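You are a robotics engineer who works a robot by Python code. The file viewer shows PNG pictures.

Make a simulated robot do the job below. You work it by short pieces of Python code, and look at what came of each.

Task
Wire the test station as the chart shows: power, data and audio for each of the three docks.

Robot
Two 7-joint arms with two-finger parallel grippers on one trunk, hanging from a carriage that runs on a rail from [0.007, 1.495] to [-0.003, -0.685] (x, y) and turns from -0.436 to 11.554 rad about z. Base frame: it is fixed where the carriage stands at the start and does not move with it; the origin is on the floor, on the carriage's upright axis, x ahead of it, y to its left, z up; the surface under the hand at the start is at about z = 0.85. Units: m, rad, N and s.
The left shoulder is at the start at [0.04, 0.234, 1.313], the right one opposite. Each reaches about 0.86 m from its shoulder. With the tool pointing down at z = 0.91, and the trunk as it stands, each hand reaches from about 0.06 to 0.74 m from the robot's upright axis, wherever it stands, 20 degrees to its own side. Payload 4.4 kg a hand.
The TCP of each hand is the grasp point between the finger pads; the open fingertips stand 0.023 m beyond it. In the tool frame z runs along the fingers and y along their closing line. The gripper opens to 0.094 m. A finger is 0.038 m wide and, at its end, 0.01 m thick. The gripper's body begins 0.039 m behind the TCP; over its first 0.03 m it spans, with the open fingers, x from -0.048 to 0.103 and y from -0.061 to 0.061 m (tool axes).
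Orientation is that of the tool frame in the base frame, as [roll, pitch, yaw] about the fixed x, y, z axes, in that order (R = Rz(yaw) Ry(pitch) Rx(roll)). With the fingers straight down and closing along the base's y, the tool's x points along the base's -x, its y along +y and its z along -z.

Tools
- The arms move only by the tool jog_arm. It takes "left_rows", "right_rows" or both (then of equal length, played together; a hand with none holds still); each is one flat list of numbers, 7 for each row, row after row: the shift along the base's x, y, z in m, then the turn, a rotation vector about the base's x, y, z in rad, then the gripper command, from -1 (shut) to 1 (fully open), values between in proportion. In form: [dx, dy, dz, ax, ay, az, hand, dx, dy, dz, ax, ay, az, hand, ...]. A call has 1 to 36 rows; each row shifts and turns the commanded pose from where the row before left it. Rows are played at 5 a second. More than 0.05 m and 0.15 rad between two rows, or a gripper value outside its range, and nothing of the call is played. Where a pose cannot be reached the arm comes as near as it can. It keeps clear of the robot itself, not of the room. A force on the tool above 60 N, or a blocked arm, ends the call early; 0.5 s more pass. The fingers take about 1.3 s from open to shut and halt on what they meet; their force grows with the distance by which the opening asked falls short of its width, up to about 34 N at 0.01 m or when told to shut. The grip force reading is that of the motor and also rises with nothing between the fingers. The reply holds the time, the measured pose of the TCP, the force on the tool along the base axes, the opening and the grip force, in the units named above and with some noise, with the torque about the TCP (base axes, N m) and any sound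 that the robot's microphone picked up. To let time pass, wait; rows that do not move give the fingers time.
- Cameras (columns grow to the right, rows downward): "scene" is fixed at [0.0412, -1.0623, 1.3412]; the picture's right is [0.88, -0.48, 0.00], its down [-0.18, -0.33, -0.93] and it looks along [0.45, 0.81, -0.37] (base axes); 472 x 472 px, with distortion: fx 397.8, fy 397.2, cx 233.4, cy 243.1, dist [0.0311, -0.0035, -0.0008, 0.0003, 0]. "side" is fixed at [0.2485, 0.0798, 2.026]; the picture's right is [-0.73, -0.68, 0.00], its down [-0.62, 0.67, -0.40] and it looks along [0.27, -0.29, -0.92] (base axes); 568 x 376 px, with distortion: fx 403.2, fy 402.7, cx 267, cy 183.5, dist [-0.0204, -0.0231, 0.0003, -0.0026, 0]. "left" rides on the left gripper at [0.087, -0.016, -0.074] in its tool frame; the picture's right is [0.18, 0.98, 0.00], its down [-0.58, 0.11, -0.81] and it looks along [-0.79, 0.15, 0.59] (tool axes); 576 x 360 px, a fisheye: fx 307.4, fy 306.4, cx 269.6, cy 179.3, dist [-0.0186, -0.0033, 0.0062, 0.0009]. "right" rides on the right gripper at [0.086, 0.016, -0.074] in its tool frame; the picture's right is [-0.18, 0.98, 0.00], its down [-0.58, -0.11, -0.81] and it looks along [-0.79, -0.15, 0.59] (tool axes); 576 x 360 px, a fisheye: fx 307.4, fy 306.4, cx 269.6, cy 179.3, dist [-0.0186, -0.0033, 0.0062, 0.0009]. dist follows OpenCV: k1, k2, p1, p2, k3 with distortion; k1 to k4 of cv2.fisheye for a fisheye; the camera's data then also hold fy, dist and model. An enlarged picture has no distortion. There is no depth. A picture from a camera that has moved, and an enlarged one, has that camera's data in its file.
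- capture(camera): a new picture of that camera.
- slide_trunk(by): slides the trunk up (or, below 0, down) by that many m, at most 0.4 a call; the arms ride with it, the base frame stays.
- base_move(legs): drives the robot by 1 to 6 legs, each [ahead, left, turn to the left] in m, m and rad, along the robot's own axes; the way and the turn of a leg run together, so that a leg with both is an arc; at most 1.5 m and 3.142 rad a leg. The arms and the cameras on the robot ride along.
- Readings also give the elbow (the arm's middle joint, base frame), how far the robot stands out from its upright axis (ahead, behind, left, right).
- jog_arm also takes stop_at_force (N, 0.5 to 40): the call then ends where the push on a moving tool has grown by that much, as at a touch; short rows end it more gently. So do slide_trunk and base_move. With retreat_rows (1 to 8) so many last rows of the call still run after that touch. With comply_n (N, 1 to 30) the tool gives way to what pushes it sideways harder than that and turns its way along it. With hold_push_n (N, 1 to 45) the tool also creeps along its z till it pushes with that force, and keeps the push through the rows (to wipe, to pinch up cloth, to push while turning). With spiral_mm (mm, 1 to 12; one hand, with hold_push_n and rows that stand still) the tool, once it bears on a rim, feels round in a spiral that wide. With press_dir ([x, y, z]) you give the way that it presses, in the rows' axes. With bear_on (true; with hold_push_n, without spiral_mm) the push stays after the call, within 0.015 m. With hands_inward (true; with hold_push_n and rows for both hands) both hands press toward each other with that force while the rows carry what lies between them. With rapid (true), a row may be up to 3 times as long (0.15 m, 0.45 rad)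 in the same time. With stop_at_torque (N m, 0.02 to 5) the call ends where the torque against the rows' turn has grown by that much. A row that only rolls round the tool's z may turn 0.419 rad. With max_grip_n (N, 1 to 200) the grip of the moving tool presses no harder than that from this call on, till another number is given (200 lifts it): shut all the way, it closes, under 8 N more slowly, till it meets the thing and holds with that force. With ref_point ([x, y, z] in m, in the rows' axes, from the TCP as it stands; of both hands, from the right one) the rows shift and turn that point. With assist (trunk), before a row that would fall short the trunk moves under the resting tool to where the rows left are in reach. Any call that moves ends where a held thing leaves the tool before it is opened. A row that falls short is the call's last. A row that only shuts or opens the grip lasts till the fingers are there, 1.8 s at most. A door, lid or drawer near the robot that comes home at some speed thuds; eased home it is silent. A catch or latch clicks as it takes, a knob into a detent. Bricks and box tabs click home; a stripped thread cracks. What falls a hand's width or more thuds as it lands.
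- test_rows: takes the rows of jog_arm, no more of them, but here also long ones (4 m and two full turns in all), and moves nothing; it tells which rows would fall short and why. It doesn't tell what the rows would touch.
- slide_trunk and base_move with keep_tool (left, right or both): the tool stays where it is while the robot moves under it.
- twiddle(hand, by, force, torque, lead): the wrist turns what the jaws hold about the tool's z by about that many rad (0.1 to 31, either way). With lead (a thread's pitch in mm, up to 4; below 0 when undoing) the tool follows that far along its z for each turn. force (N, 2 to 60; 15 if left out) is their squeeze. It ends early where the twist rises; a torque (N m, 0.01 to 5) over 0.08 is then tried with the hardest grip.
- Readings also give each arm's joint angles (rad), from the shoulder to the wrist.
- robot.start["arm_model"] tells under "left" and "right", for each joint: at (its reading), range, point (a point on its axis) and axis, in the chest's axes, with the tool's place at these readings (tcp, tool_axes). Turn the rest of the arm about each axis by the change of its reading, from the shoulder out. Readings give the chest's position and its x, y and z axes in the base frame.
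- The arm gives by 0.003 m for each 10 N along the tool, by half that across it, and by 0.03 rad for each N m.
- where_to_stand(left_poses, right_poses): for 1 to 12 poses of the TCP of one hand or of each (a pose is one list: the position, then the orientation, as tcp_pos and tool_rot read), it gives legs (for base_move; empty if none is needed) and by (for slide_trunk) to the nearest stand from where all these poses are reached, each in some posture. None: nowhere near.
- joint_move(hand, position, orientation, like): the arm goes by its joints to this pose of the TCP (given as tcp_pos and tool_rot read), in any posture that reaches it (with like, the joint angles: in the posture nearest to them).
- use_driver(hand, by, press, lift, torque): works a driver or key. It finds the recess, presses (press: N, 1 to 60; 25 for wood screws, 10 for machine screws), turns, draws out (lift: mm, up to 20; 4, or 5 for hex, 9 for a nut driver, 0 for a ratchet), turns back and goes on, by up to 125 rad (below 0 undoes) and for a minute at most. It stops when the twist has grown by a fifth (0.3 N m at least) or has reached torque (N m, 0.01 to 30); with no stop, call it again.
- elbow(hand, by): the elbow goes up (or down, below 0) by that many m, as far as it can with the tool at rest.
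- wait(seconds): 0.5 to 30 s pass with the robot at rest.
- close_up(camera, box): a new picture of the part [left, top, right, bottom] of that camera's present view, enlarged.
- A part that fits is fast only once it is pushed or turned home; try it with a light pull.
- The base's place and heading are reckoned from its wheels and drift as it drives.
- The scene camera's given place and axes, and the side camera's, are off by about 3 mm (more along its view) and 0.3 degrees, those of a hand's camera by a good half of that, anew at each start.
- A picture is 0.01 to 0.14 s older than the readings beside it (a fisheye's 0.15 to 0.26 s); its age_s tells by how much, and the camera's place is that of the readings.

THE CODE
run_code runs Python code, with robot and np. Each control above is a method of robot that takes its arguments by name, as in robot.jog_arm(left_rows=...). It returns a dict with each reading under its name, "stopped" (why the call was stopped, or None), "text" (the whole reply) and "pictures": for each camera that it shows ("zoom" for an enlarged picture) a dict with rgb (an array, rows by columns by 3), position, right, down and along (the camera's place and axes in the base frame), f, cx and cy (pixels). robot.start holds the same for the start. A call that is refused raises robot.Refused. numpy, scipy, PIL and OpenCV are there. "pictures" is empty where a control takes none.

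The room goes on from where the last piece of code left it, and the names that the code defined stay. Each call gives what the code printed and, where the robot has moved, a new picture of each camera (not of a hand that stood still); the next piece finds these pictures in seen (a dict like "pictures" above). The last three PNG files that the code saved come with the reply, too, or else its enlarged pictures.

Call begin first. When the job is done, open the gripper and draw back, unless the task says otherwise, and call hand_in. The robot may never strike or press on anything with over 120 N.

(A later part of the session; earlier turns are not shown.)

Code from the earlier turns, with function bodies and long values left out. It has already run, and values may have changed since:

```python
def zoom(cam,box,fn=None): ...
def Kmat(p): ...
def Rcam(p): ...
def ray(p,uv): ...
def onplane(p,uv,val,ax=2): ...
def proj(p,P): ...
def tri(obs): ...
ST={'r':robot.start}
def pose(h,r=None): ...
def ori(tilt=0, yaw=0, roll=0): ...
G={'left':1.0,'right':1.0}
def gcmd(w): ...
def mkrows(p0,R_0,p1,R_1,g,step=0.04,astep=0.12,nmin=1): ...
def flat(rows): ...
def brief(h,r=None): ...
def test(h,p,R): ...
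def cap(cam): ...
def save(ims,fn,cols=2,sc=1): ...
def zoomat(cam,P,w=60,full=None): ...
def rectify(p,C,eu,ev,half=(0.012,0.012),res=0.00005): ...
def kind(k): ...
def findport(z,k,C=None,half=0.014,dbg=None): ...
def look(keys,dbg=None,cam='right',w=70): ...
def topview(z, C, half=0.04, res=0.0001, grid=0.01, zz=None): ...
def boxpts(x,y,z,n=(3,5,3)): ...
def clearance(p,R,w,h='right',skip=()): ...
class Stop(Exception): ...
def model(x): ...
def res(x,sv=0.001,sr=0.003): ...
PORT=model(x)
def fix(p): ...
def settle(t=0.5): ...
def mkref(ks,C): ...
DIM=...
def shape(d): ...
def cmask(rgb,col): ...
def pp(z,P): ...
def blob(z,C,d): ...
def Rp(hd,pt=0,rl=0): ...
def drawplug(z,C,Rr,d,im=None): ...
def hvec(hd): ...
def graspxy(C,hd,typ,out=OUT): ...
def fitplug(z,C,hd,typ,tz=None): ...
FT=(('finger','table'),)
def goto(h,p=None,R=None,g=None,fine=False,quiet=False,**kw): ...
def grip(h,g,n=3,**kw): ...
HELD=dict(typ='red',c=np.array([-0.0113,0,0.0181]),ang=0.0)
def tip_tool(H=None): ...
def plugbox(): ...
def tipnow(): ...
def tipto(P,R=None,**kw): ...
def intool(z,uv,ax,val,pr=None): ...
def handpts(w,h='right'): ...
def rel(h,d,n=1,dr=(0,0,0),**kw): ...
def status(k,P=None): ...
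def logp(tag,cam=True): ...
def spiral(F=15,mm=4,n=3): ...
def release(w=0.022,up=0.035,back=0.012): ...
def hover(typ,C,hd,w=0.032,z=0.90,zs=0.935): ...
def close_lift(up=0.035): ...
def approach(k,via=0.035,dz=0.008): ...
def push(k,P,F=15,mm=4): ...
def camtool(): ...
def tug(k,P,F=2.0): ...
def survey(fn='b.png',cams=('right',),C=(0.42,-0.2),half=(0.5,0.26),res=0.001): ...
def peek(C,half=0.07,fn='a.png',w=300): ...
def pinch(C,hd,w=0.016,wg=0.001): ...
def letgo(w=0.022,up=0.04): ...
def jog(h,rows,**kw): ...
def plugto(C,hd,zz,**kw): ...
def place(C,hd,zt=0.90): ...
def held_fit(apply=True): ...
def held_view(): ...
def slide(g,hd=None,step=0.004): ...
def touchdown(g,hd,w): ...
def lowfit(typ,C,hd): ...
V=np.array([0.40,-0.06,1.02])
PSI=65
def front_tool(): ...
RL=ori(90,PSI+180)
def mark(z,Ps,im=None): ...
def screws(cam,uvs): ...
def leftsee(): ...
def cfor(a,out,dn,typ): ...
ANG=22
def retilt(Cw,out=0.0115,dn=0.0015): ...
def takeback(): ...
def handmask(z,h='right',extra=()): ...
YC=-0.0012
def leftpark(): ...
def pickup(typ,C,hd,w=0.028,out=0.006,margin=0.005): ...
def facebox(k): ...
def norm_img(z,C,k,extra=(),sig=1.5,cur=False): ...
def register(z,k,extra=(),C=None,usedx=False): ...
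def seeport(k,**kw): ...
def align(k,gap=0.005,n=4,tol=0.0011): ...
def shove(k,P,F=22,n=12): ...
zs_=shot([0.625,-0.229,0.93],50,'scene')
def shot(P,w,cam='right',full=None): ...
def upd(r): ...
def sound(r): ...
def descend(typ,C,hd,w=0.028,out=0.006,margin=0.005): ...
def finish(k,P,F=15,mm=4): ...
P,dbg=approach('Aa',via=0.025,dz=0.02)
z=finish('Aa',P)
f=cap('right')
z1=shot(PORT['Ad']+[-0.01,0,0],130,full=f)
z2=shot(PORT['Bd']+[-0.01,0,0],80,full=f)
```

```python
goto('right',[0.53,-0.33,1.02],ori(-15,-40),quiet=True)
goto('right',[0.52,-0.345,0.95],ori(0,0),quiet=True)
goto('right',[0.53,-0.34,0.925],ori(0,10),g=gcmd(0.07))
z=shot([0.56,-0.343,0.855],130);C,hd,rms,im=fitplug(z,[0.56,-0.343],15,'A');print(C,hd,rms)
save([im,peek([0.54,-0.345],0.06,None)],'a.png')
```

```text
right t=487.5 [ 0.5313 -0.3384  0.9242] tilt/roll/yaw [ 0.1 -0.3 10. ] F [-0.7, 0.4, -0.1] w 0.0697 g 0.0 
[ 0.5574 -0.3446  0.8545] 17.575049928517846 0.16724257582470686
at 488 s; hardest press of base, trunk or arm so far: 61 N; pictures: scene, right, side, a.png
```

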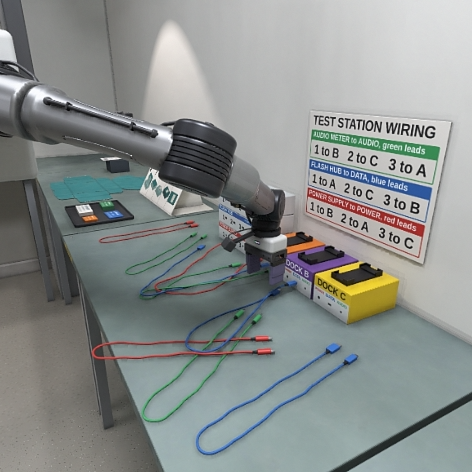

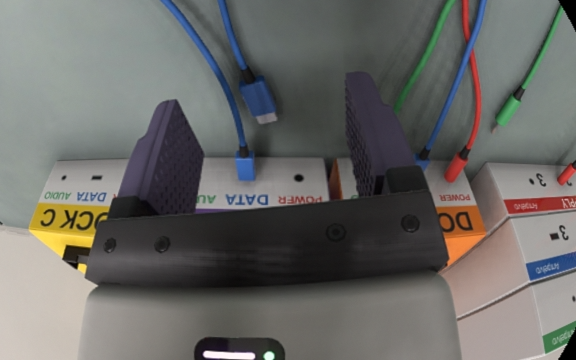

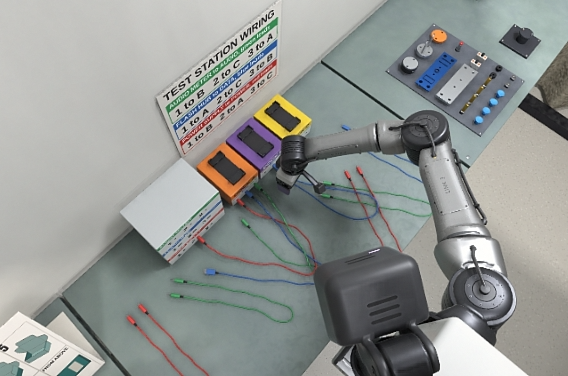

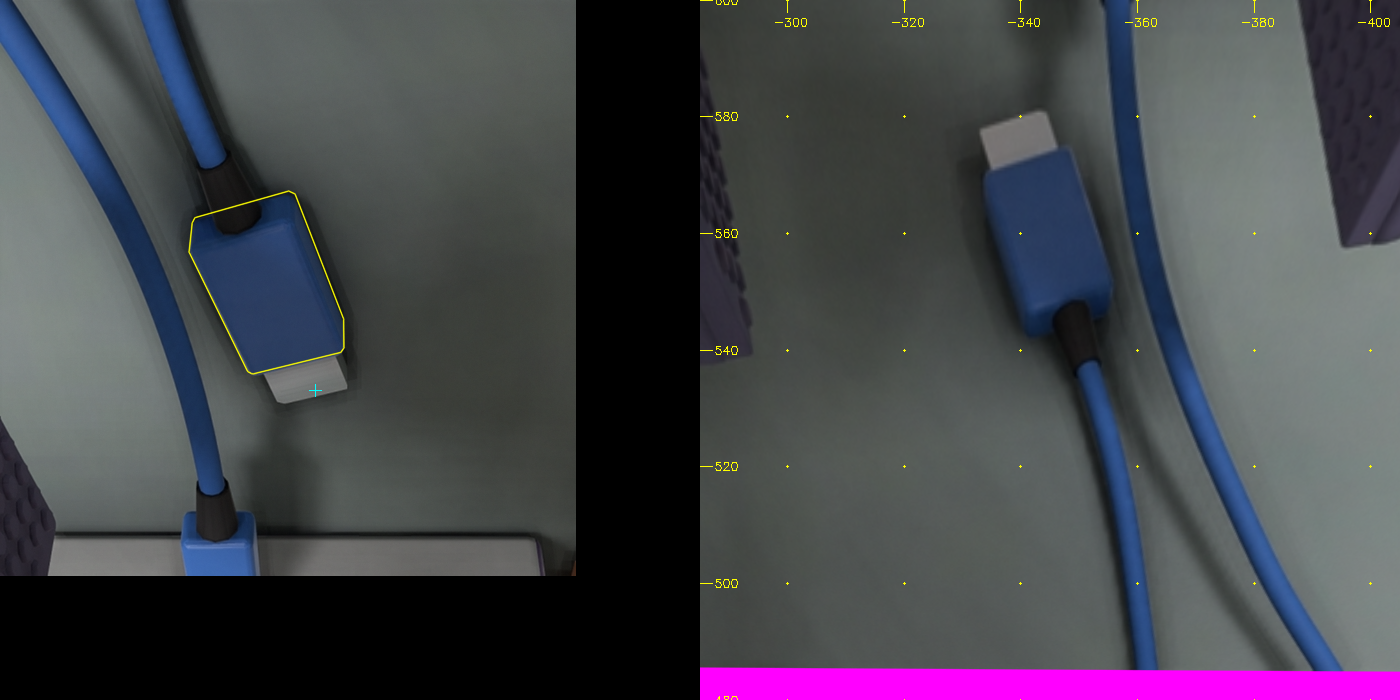

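```python
goto('right',[0.46,-0.362,0.925],ori(-8,0),g=gcmd(0.07),quiet=True)
im0=peek([0.47,-0.362],0.06,None)
pinch([0.468,-0.363],4)
goto('right',[0.468,-0.363,0.878],skip=FT,quiet=True)
goto('right',[0.42,-0.325,0.877],ori(0,5),skip=FT,step=0.012,quiet=True)
letgo()
goto('right',[0.48,-0.32,0.93],ori(-5,0),g=gcmd(0.08),quiet=True)
save([im0,peek([0.50,-0.32],0.07,None)],'a.png')
```

```text
right t=494.0 [ 0.4701 -0.3631  0.8753] tilt/roll/yaw [ 0.1 -0.1  3.6] F [-0.7, -0.3, 2.5] w 0.0159 g 0.0 
right t=496.1 [ 0.4675 -0.3632  0.8764] tilt/roll/yaw [ 0.2 -0.1  3.6] F [0.7, -0.8, 3.4] w 0.0028 g 33.8 
right t=498.3 [ 0.4484 -0.3474  0.8778] tilt/roll/yaw [-0.   0.   4.4] F [0.0, -1.0, -0.5] w 0.0002 g 26.3 STOP:stopped in row 4 (right hand): the held thing left the tool; the commanded pose is now the measured one
Traceback (most recent call last):
  File "code60", line 6, in <module>
    goto('right',[0.42,-0.325,0.877],ori(0,5),skip=FT,step=0.012,quiet=True)
    ~~~~^^^^^^^^^^^^^^^^^^^^^^^^^^^^^^^^^^^^^^^^^^^^^^^^^^^^^^^^^^^^^^^^^^^^
  File "code18", line 4, in goto
    r=_goto(h,p,R,g,quiet=True,**kw)
  File "code12", line 36, in goto
    if r['stopped'] and not ok: raise Stop(r['stopped'])
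                                ^^^^^^^^^^^^^^^^^^^^^^^^
Stop: stopped in row 4 (right hand): the held thing left the tool; the commanded pose is now the measured one
at 498 s; hardest press of base, trunk or arm so far: 61 N; pictures: scene, right, left, side, 1090_zoom.png
```

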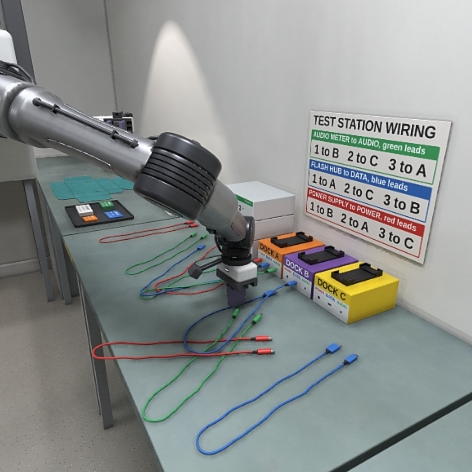

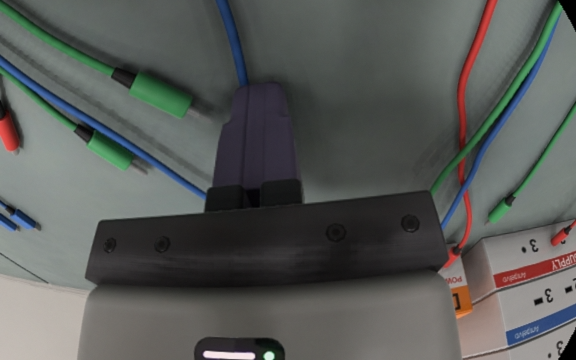

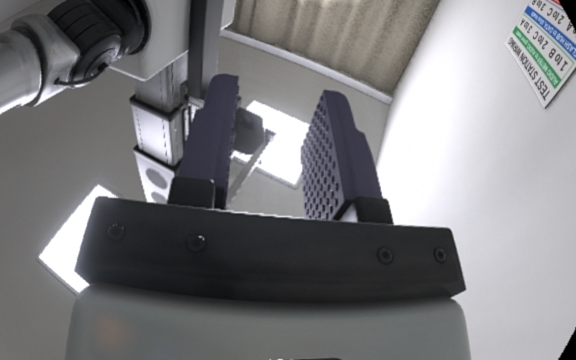

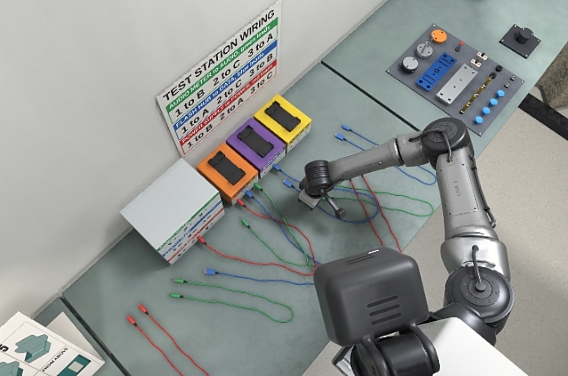

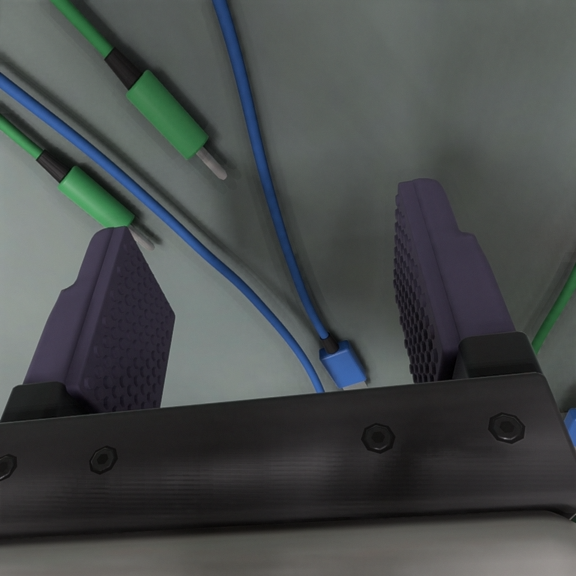

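```python
G['right']=gcmd(0.0)
p,R=pose('right');goto('right',p+[0,0,0.04],skip=FT,step=0.015,quiet=True)
goto('right',[0.475,-0.36,0.95],ori(-12,0),g=1,quiet=True)
peek([0.49,-0.365],0.08);
```

```text
at 502 s; hardest press of base, trunk or arm so far: 61 N; pictures: scene, right, left, side, a.png
```

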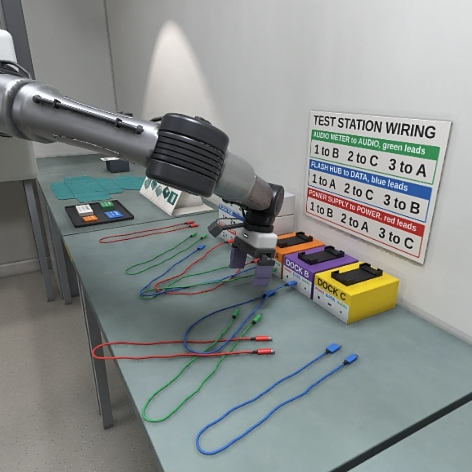

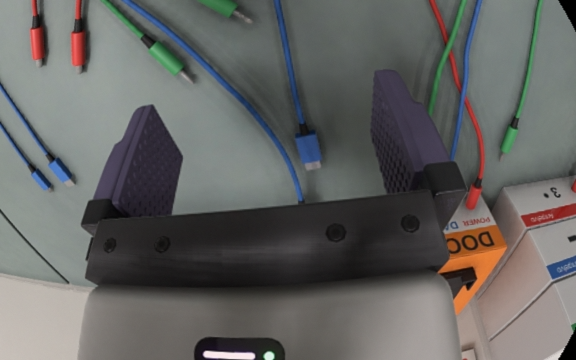

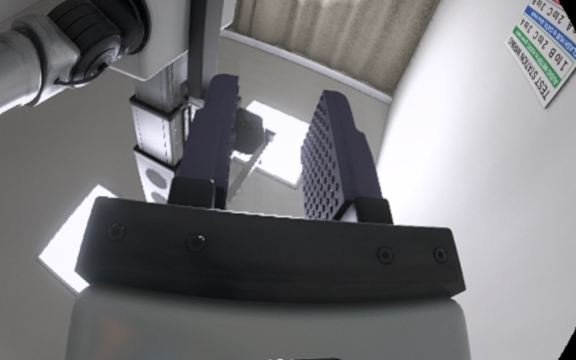

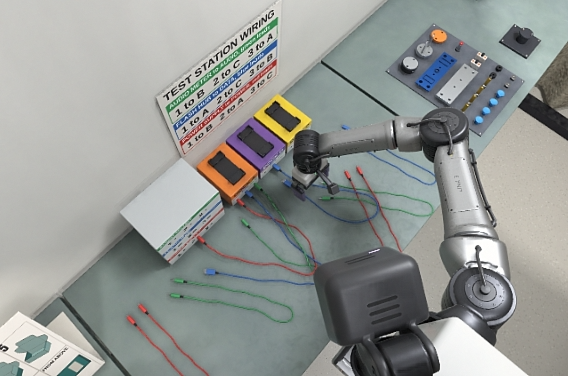

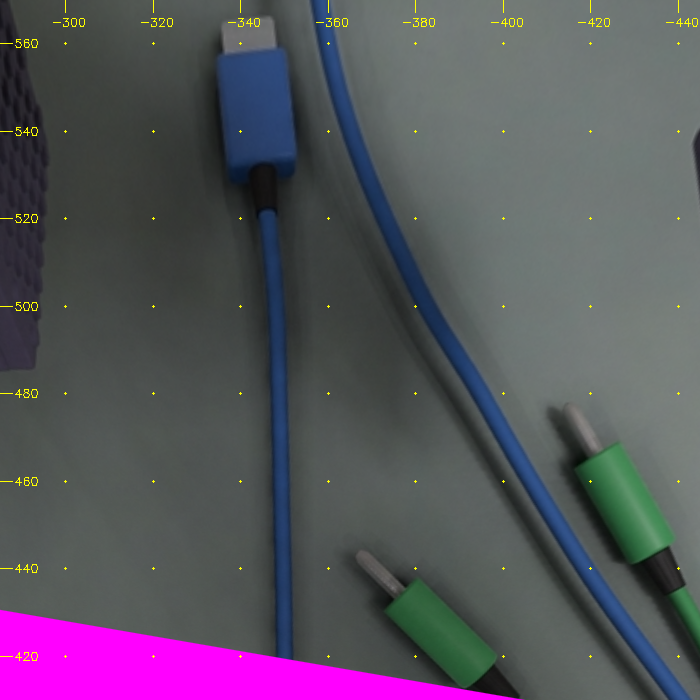

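```python
C,hd=np.array([0.544,-0.3435,0.8545]),4
touchdown([0.477,-0.3478],3,0.025)
slide(graspxy(C,hd,'A',0.010),hd)
C,hd,im=lowfit('A',C,hd)
save([im],'a.png')
```

```text
right t=510.3 [ 0.4768 -0.3483  0.8731] tilt/roll/yaw [-0.1 -0.1  3. ] F [0.1, 0.1, 0.3] w 0.0251 g 0.6 
right t=514.0 [ 0.5269 -0.3434  0.8721] tilt/roll/yaw [-0.   0.   3.9] F [0.8, 1.0, 1.9] w 0.0252 g 0.0 
  down: tool [-12.7  -1.6  19. ] out 5.9 hd 5.8 rms 0.27
at 514 s; hardest press of base, trunk or arm so far: 61 N; pictures: scene, right, left, side, a.png
```

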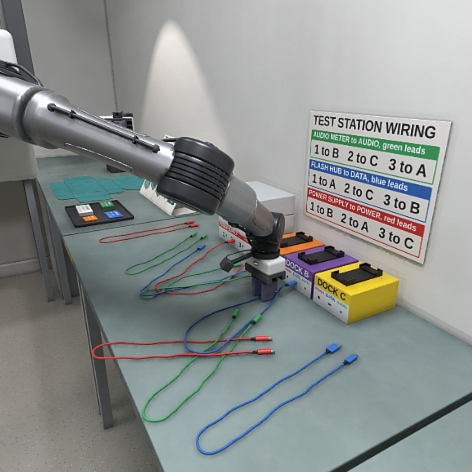

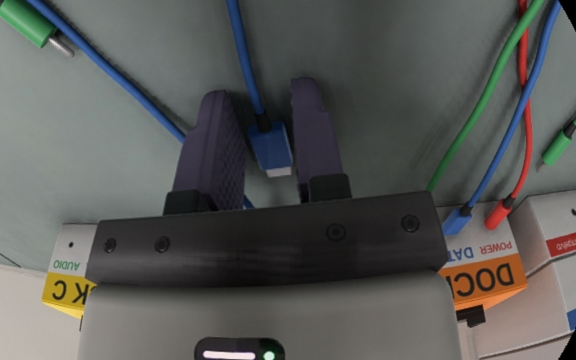

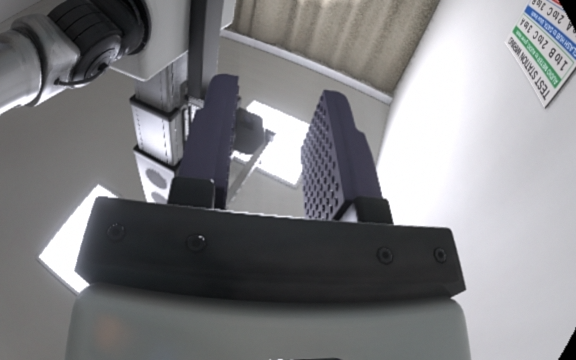

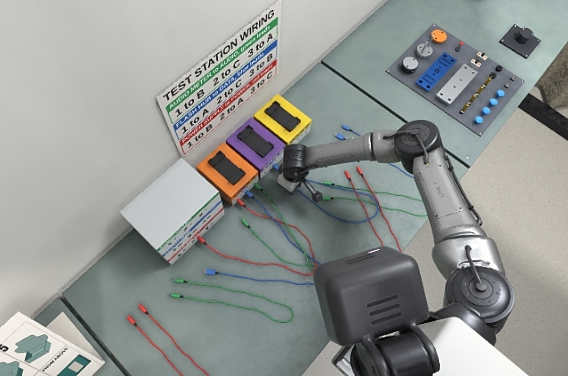

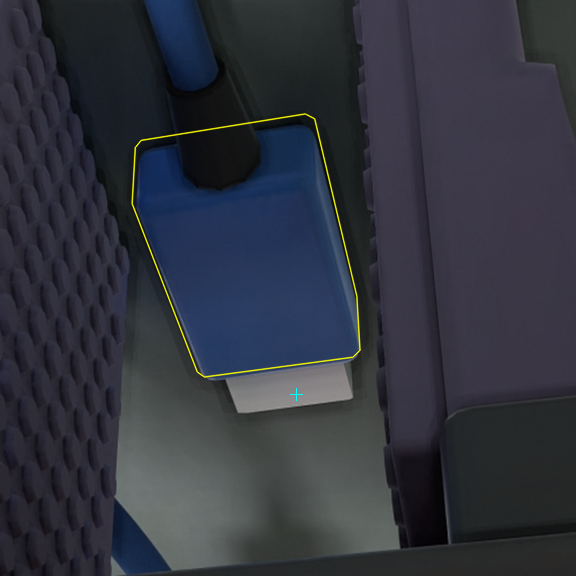

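```python
grip('right',-1,6);p,R=pose('right');HELD['c'][1]=YC
goto('right',p+[-0.01,0.005,0.04],skip=FT,step=0.01,margin=0.001)
goto('right',[0.42,-0.31,1.05],ori(0,15),step=0.025,quiet=True)
goto('right',[0.40,-0.15,1.12],ori(0,35),step=0.025,quiet=True)
goto('right',[0.42,0.05,1.02],ori(0,60),step=0.025)
place([0.44,0.125],65)
goto('right',[0.40,-0.05,1.12],ori(-20,20),g=1,quiet=True)
goto('right',[0.42,-0.28,1.14],ori(-25,0),quiet=True);survey(cams=('scene',),half=(0.5,0.3),C=(0.38,-0.2))
```

```text
right t=517.7 [ 0.5183 -0.3407  0.9125] tilt/roll/yaw [-0.   0.   3.9] F [0.3, -0.1, 0.3] w 0.0148 g 33.9 
right t=526.2 [0.4229 0.051  1.0166] tilt/roll/yaw [-0.3 -0.4 59.9] F [0.4, 0.6, -1.3] w 0.0148 g 33.8
at 537 s; hardest press of base, trunk or arm so far: 61 N; pictures: scene, right, left, side, b.png
```

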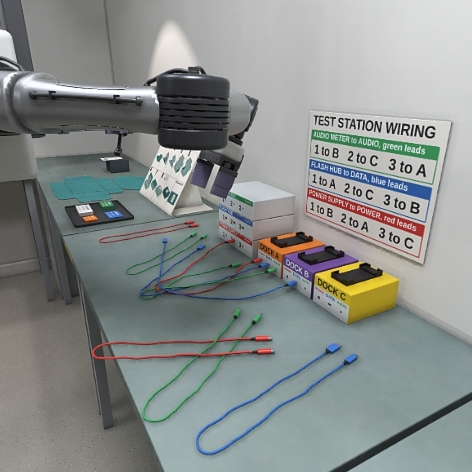

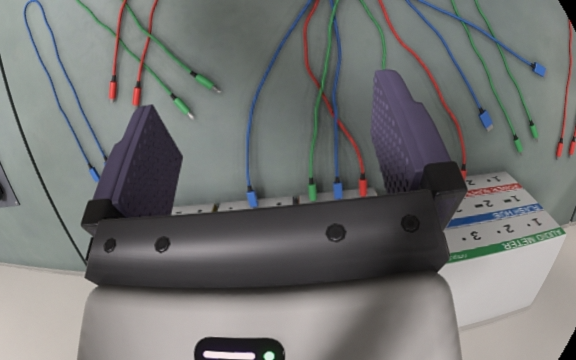

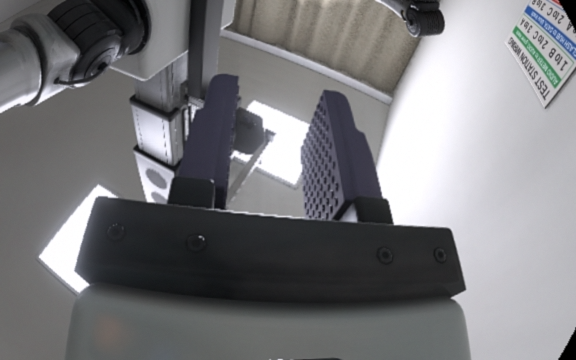

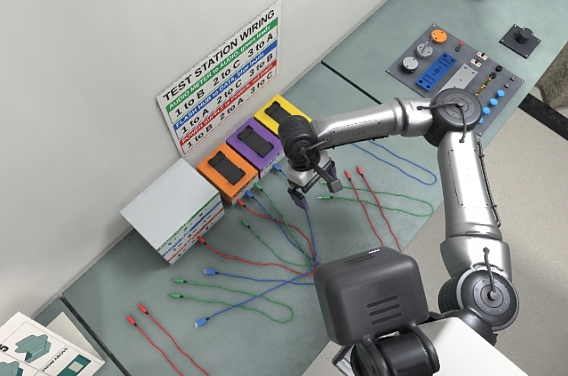

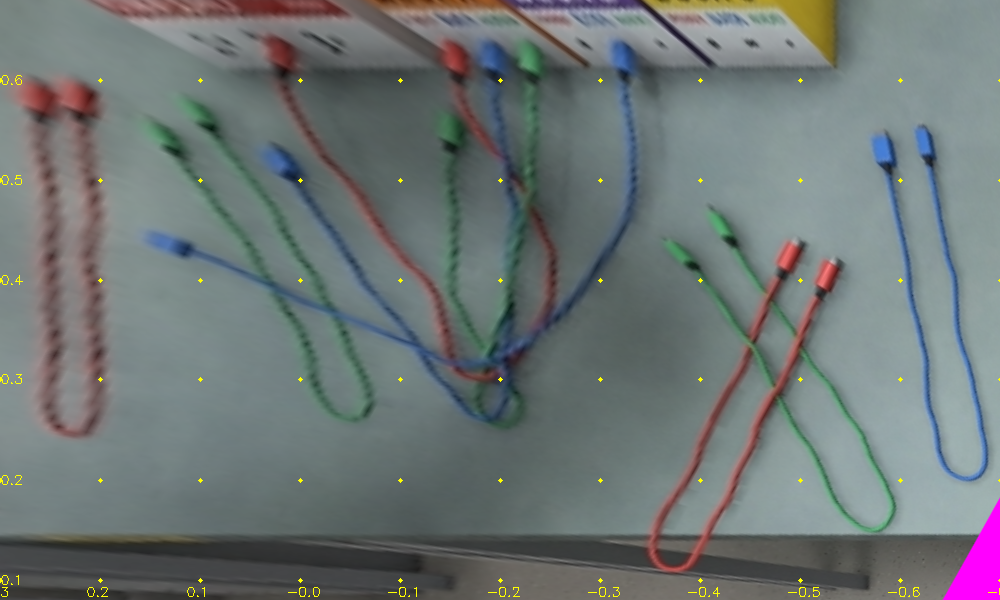

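```python
goto('right',[0.40,-0.485,0.96],ori(-10,-20),quiet=True)
im0=peek([0.42,-0.50],0.07,None)
C,hd,im=hover('red',[0.425,-0.497],-25,w=0.04)
save([im0,im],'a.png')
```

```text
plug [ 0.4218 -0.4945  0.8558] -25.1 rms 0.04
at 542 s; hardest press of base, trunk or arm so far: 61 N; pictures: scene, right, side, a.png
```

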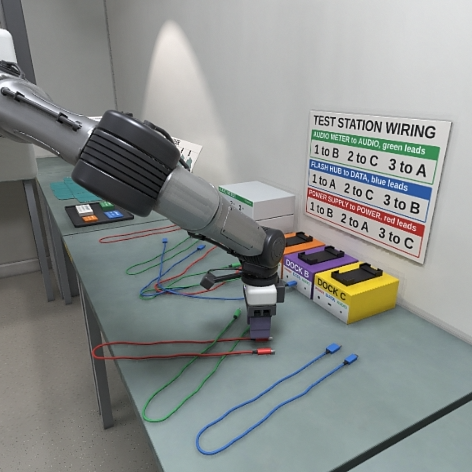

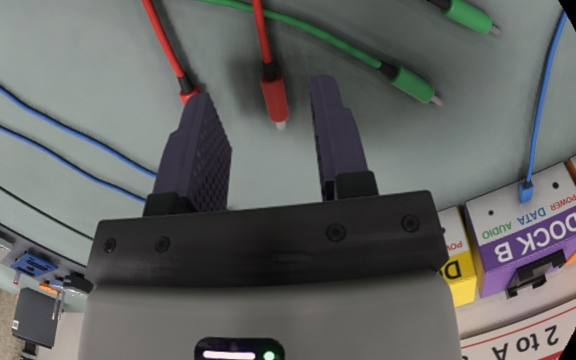

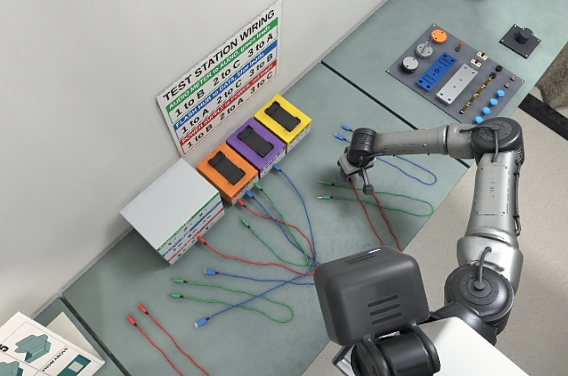

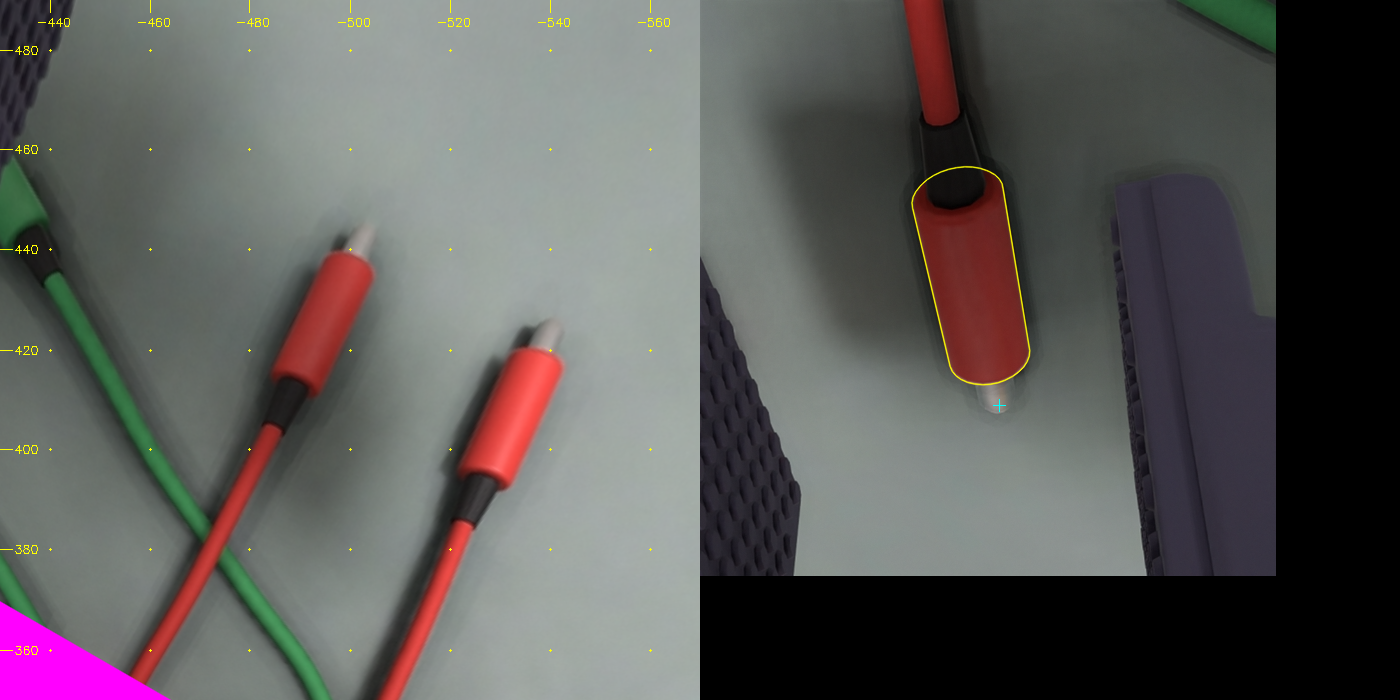

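```python
def settle_out(typ,C,hd,out=0.0105,tol=0.0015):
    for i in range(3):
        C,hd,im=lowfit(typ,C,hd);o=-HELD['c'][0]+DIM[typ]['L']/2-0.019
        if abs(o-out)<tol or i==2: break
        p,R=pose('right');slide(p-hvec(hd)*(out-o),hd,0.002)
    return C,hd,im
def shut_lift(up=0.04):
    grip('right',-1,6);p,R=pose('right');HELD['c'][1]=YC
    goto('right',p+[-0.002,0,up],skip=FT,step=0.01,margin=0.001)
    if abs(ST['r']['right_width']-DIM[HELD['typ']]['W']+0.001)>0.002: raise Stop('width')
    return held_fit(apply=not DIM[HELD['typ']]['rnd'])
def present():
    goto('left',V+hvec(PSI)*0.13+[0,0.05,0.05],RL,g=gcmd(0.04),quiet=True)
    R=ori(0,PSI);goto('right',V-R.apply(front_tool()),R,step=0.025,quiet=True)
    goto('left',V+hvec(PSI)*0.10,RL,quiet=True)
    goto('left',V+hvec(PSI)*0.05,RL,step=0.02,g=gcmd(DIM[HELD['typ']]['W']+0.012),quiet=True)
def vise():
    d=DIM[HELD['typ']];out=-HELD['c'][0]+d['L']/2-0.019
    a,b,im=leftsee();pl,Rl=pose('left')
    goto('left',pl+Rl.apply([b[0],(a[1]-0.0025+b[1])/2,b[2]-0.023-d['L']/2-0.002]),RL,step=0.01,quiet=True)
    r=rel('left',-hvec(PSI)*(out+0.008),int((out+0.008)*1000),stop_at_force=2.5);settle()
    a,b,im=leftsee();eng=0.023+d['L']/2-b[2];print('  left engaged mm %.1f of out %.1f'%(eng*1000,out*1000),r['stopped'])
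    if not r['stopped'] or eng<out-0.004: raise Stop('no proper touch')
    rel('left',hvec(PSI)*0.001,1);settle()
    r=grip('left',-1,8,comply_n=2);settle();brief('left');brief('right')
    if abs(ST['r']['left_width']-d['W']+0.001)>0.002: raise Stop('left width')
    p0,R_0=pose('right');Cw=p0+R_0.apply(HELD['c']*[1,0,1])
    im2=retilt(Cw,out=out+0.0005,dn=0.002)
    return Cw,[im,im2]
g=graspxy(C,hd,'red',0.0105)
touchdown(g+hvec(hd)*0.022,hd,0.023)
slide(g,hd)
C,hd,im=settle_out('red',C,hd)
im2=shut_lift()
goto('right',[0.38,-0.42,1.02],ori(0,0),step=0.025,quiet=True)
goto('right',[0.37,-0.22,1.05],ori(0,35),step=0.025,quiet=True)
present()
Cw,ims=vise()
save([im,im2]+ims,'a.png')
```

```text
right t=549.5 [ 0.4235 -0.4976  0.8741] tilt/roll/yaw [ -0.1  -0.1 -25.1] F [-0.9, -0.6, 0.3] w 0.0229 g 0.1 
right t=551.8 [ 0.406  -0.4879  0.8737] tilt/roll/yaw [ -0.1  -0.  -25.1] F [-0.5, -0.8, 0.7] w 0.0229 g 0.0 
  down: tool [-15.3   0.1  17.7] out 8.8 hd -25.2 rms 0.09
right t=553.1 [ 0.4061 -0.4879  0.8737] tilt/roll/yaw [ -0.1  -0.  -25.1] F [2.1, -1.3, 1.4] w 0.0229 g 0.0 
  down: tool [-15.2   0.   17.7] out 8.7 hd -25.2 rms 0.12
right t=554.5 [ 0.4049 -0.4865  0.8736] tilt/roll/yaw [ -0.1  -0.  -25.1] F [2.6, -1.6, 1.5] w 0.0229 g 0.2 
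  down: tool [-17.6  -0.1  17.7] out 11.1 hd -25.2 rms 0.11
right t=558.2 [ 0.4017 -0.4864  0.9123] tilt/roll/yaw [ -0.1  -0.  -25.1] F [-0.6, -0.4, -0.3] w 0.0096 g 33.7 
  held dz -0.1 mm
  left sees offset [-1.7  0.2] plug in left tool [-2.1  2.3 64.9] kin [-1.9  0.6 64.9]
  left sees offset [-3.6  3. ] plug in left tool [-1.8  0.9 25.3] kin [ 1.2 -2.7 25.3]
  left engaged mm 10.2 of out 11.1 stopped in row 16 (left hand): the force on the tool changed by as much as was asked (hand on the other arm); the commanded pose now lies on the row's line, as far along as the tool got
left t=586.4 [ 0.4031 -0.0479  1.0217] tilt/roll/yaw [  90.    0. -115.] F [-2.3, 0.0, 0.3] w 0.0096 g 33.9 
right t=586.4 [ 0.3848 -0.0877  1.0379] tilt/roll/yaw [-0.  -0.1 64.9] F [2.6, 0.0, -1.2] w 0.0096 g 33.6 
right t=595.6 [ 0.3825 -0.0946  1.0316] tilt/roll/yaw [22.  0. 65.] F [-0.3, 0.0, 0.6] w 0.0216 g 0.1 
left t=595.6 [ 0.4043 -0.0479  1.0211] tilt/roll/yaw [  90.     0.1 -114.9] F [0.4, -0.6, 0.3] w 0.0096 g 34.2 
  c [-18.7787  -2.4916  20.9448] wanted [-18.9071   0.      20.8054]
at 596 s; hardest press of base, trunk or arm so far: 61 N; pictures: scene, right, left, side, a.png
```

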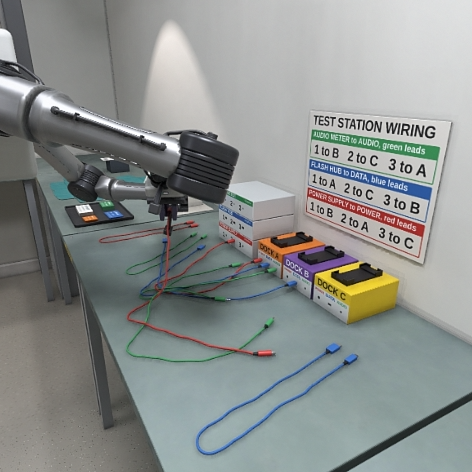

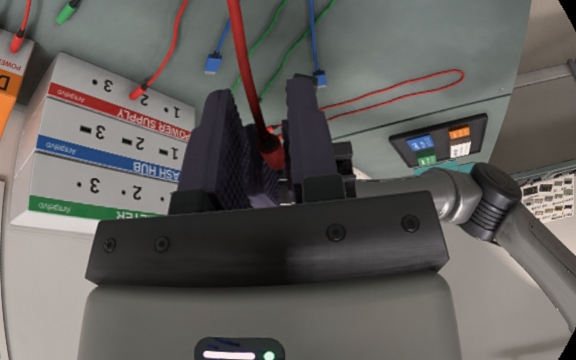

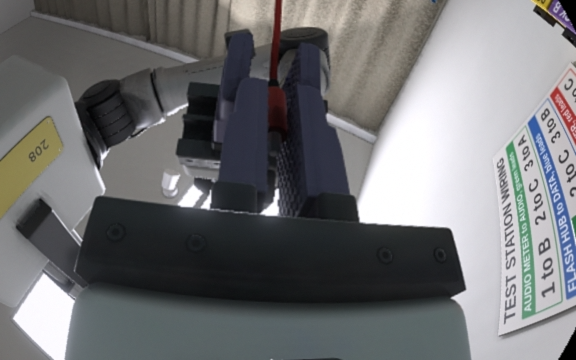

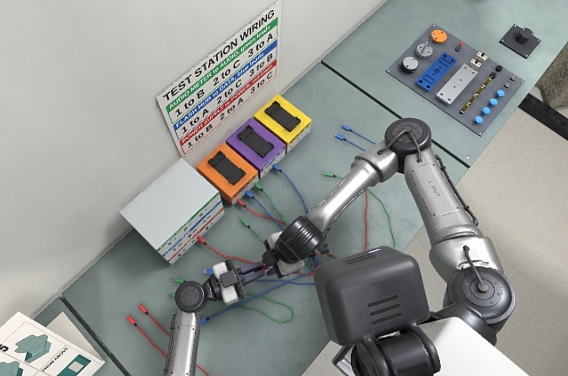

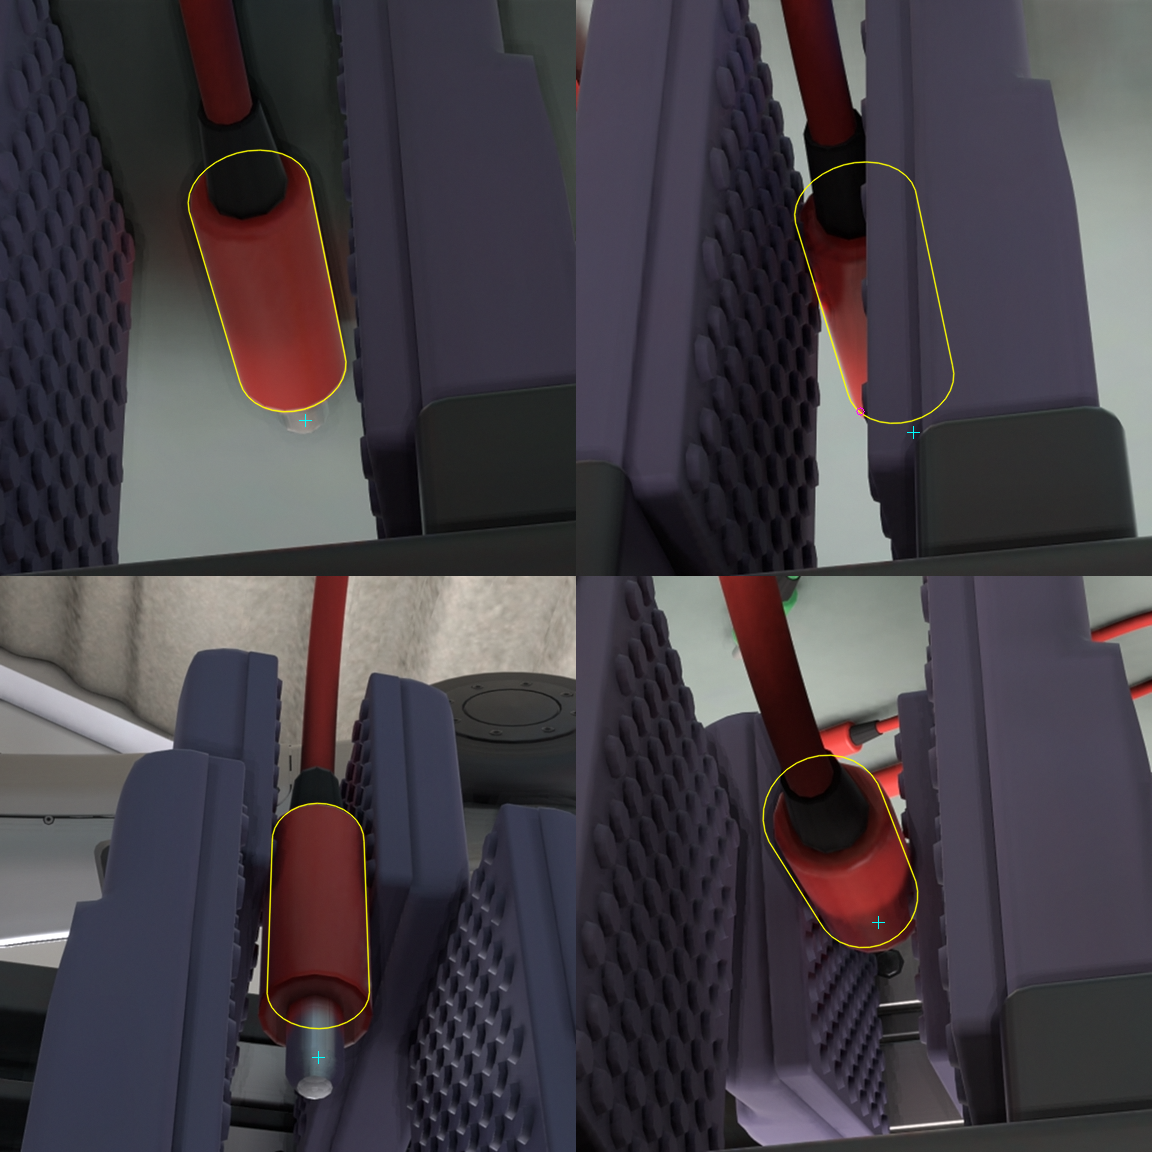

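```python
HELD['c']=HELD['c']*[1,0,1]+[0,YC,-0.0004]
im=takeback();leftpark()
k='p3'
tipto([0.52,PORT[k][1]-0.01,0.97],ori(ANG,20),step=0.025,quiet=True)
tipto([0.585,PORT[k][1],0.91],ori(ANG,0),step=0.02,quiet=True)
P,dbg=approach(k,via=0.02,dz=0.012)
save([dbg],'b.png')
z=finish(k,P)
if z is not None:
    goto('right',[0.42,-0.28,1.14],ori(-25,0),g=1,quiet=True);save([z],'a.png');survey('c.png',cams=('scene',),half=(0.5,0.3),C=(0.38,-0.2))
```

```text
right t=598.3 [ 0.3828 -0.0948  1.0316] tilt/roll/yaw [22.  -0.1 65. ] F [2.0, -1.2, 0.0] w 0.0097 g 33.8 
left t=598.3 [ 0.404  -0.0477  1.021 ] tilt/roll/yaw [  90.     0.  -115.2] F [-2.3, 1.0, 0.3] w 0.0096 g 33.9 
  left sees offset [-1.2  0.4] plug in left tool [ 0.9  2.7 26.5] kin [ 1.4  1.5 26.5]
  port p3 shift [0.  0.1 0.2] port-tip mm [ 8.3 -0.3  0.5] {'ny': 2279, 'nz': 5947, 'cy': 0.92, 'cz': 0.86} 
  port p3 shift [0.  0.9 1.3] port-tip mm [ 5.7 -0.2 -0.6] {'ny': 2608, 'nz': 6934, 'cy': 0.91, 'cz': 0.95} 
   !! 620.2 heard: snap
   >> the right tool went since the first touch: [0.007, 0.0004, 0.0014]
   stopped in row 3 (right hand): it sank and bears again, or is held from two sides; the commanded pose is now the measured one
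  tip-port mm [2.9 1.7 0.3] F [-3.9, -1.5, 0.7] T [-0.03, 0.09, -0.03] w 0.0097
  port p3 shift [ 0.1  0.1 -0.8] port-tip mm [-2.4 -0.1 -0.6] {'ny': 3387, 'nz': 8334, 'cy': 0.86, 'cz': 0.91}
at 630 s; hardest press of base, trunk or arm so far: 61 N; pictures: scene, right, left, side, b.png, a.png, c.png
```

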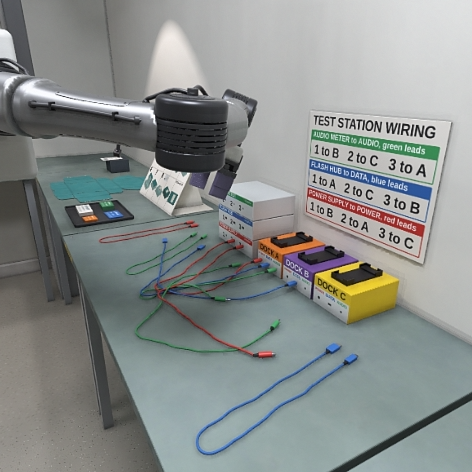

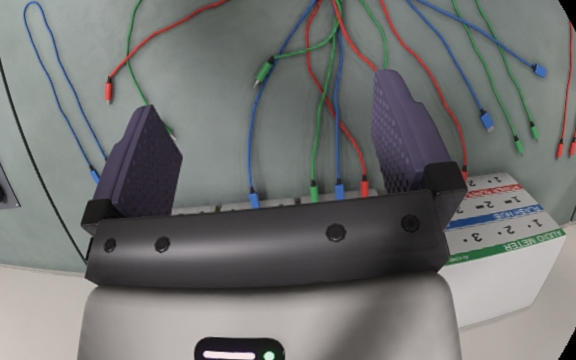

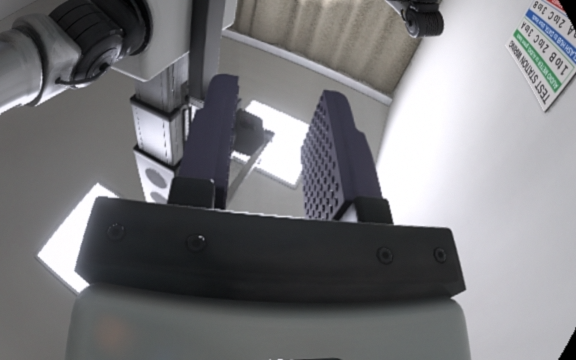

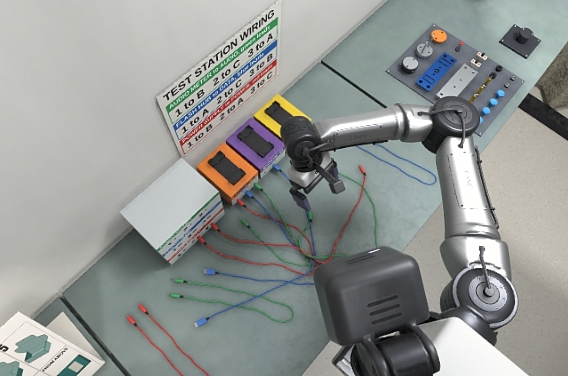

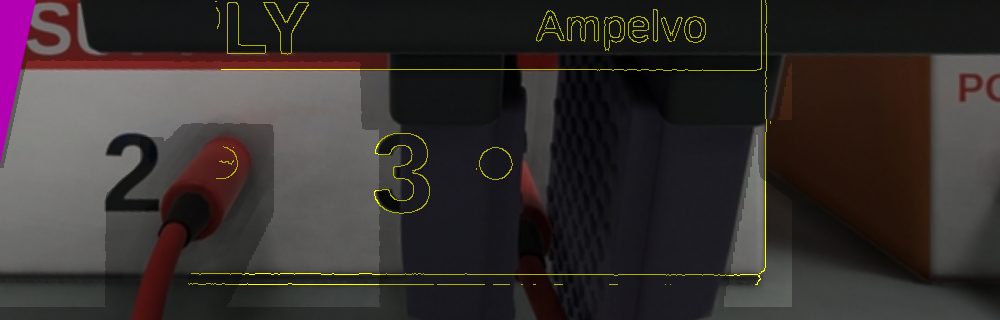

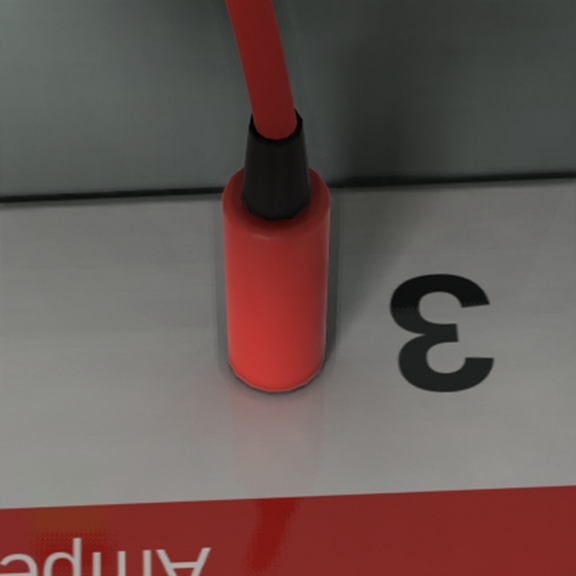

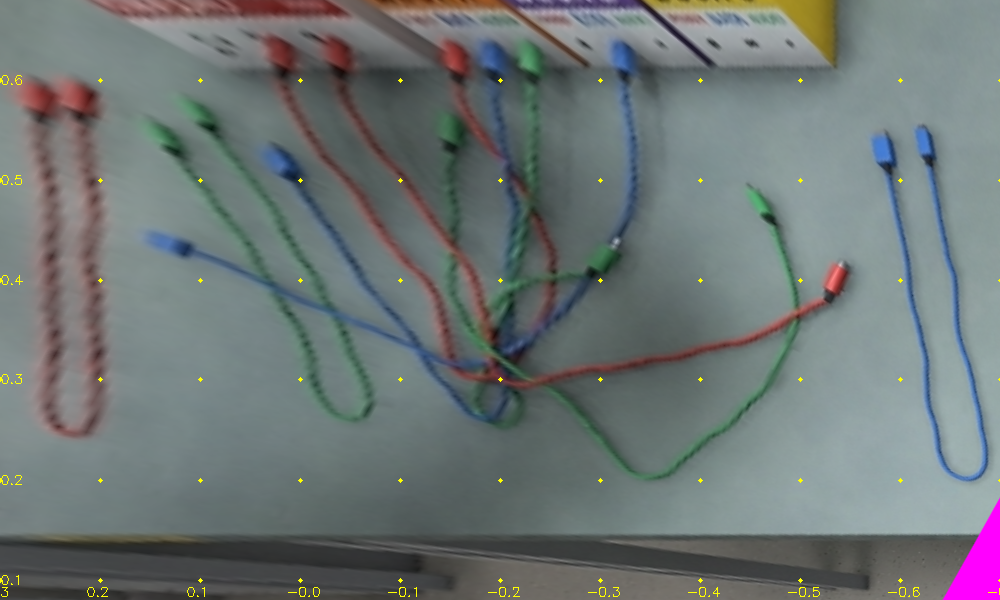

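```python
goto('right',[0.33,-0.25,1.0],ori(-30,0),g=1,quiet=True)
z=shot([0.36,-0.24,0.855],340);im=topview(z,[0.36,-0.24,0.856],0.115,0.00025,0.02)
zs_=shot([0.36,-0.24,0.855],90,'scene')
save([im],'a.png');save([zs_],'b.png',1,2)
```

```text
at 632 s; hardest press of base, trunk or arm so far: 61 N; pictures: scene, right, side, a.png, b.png
```

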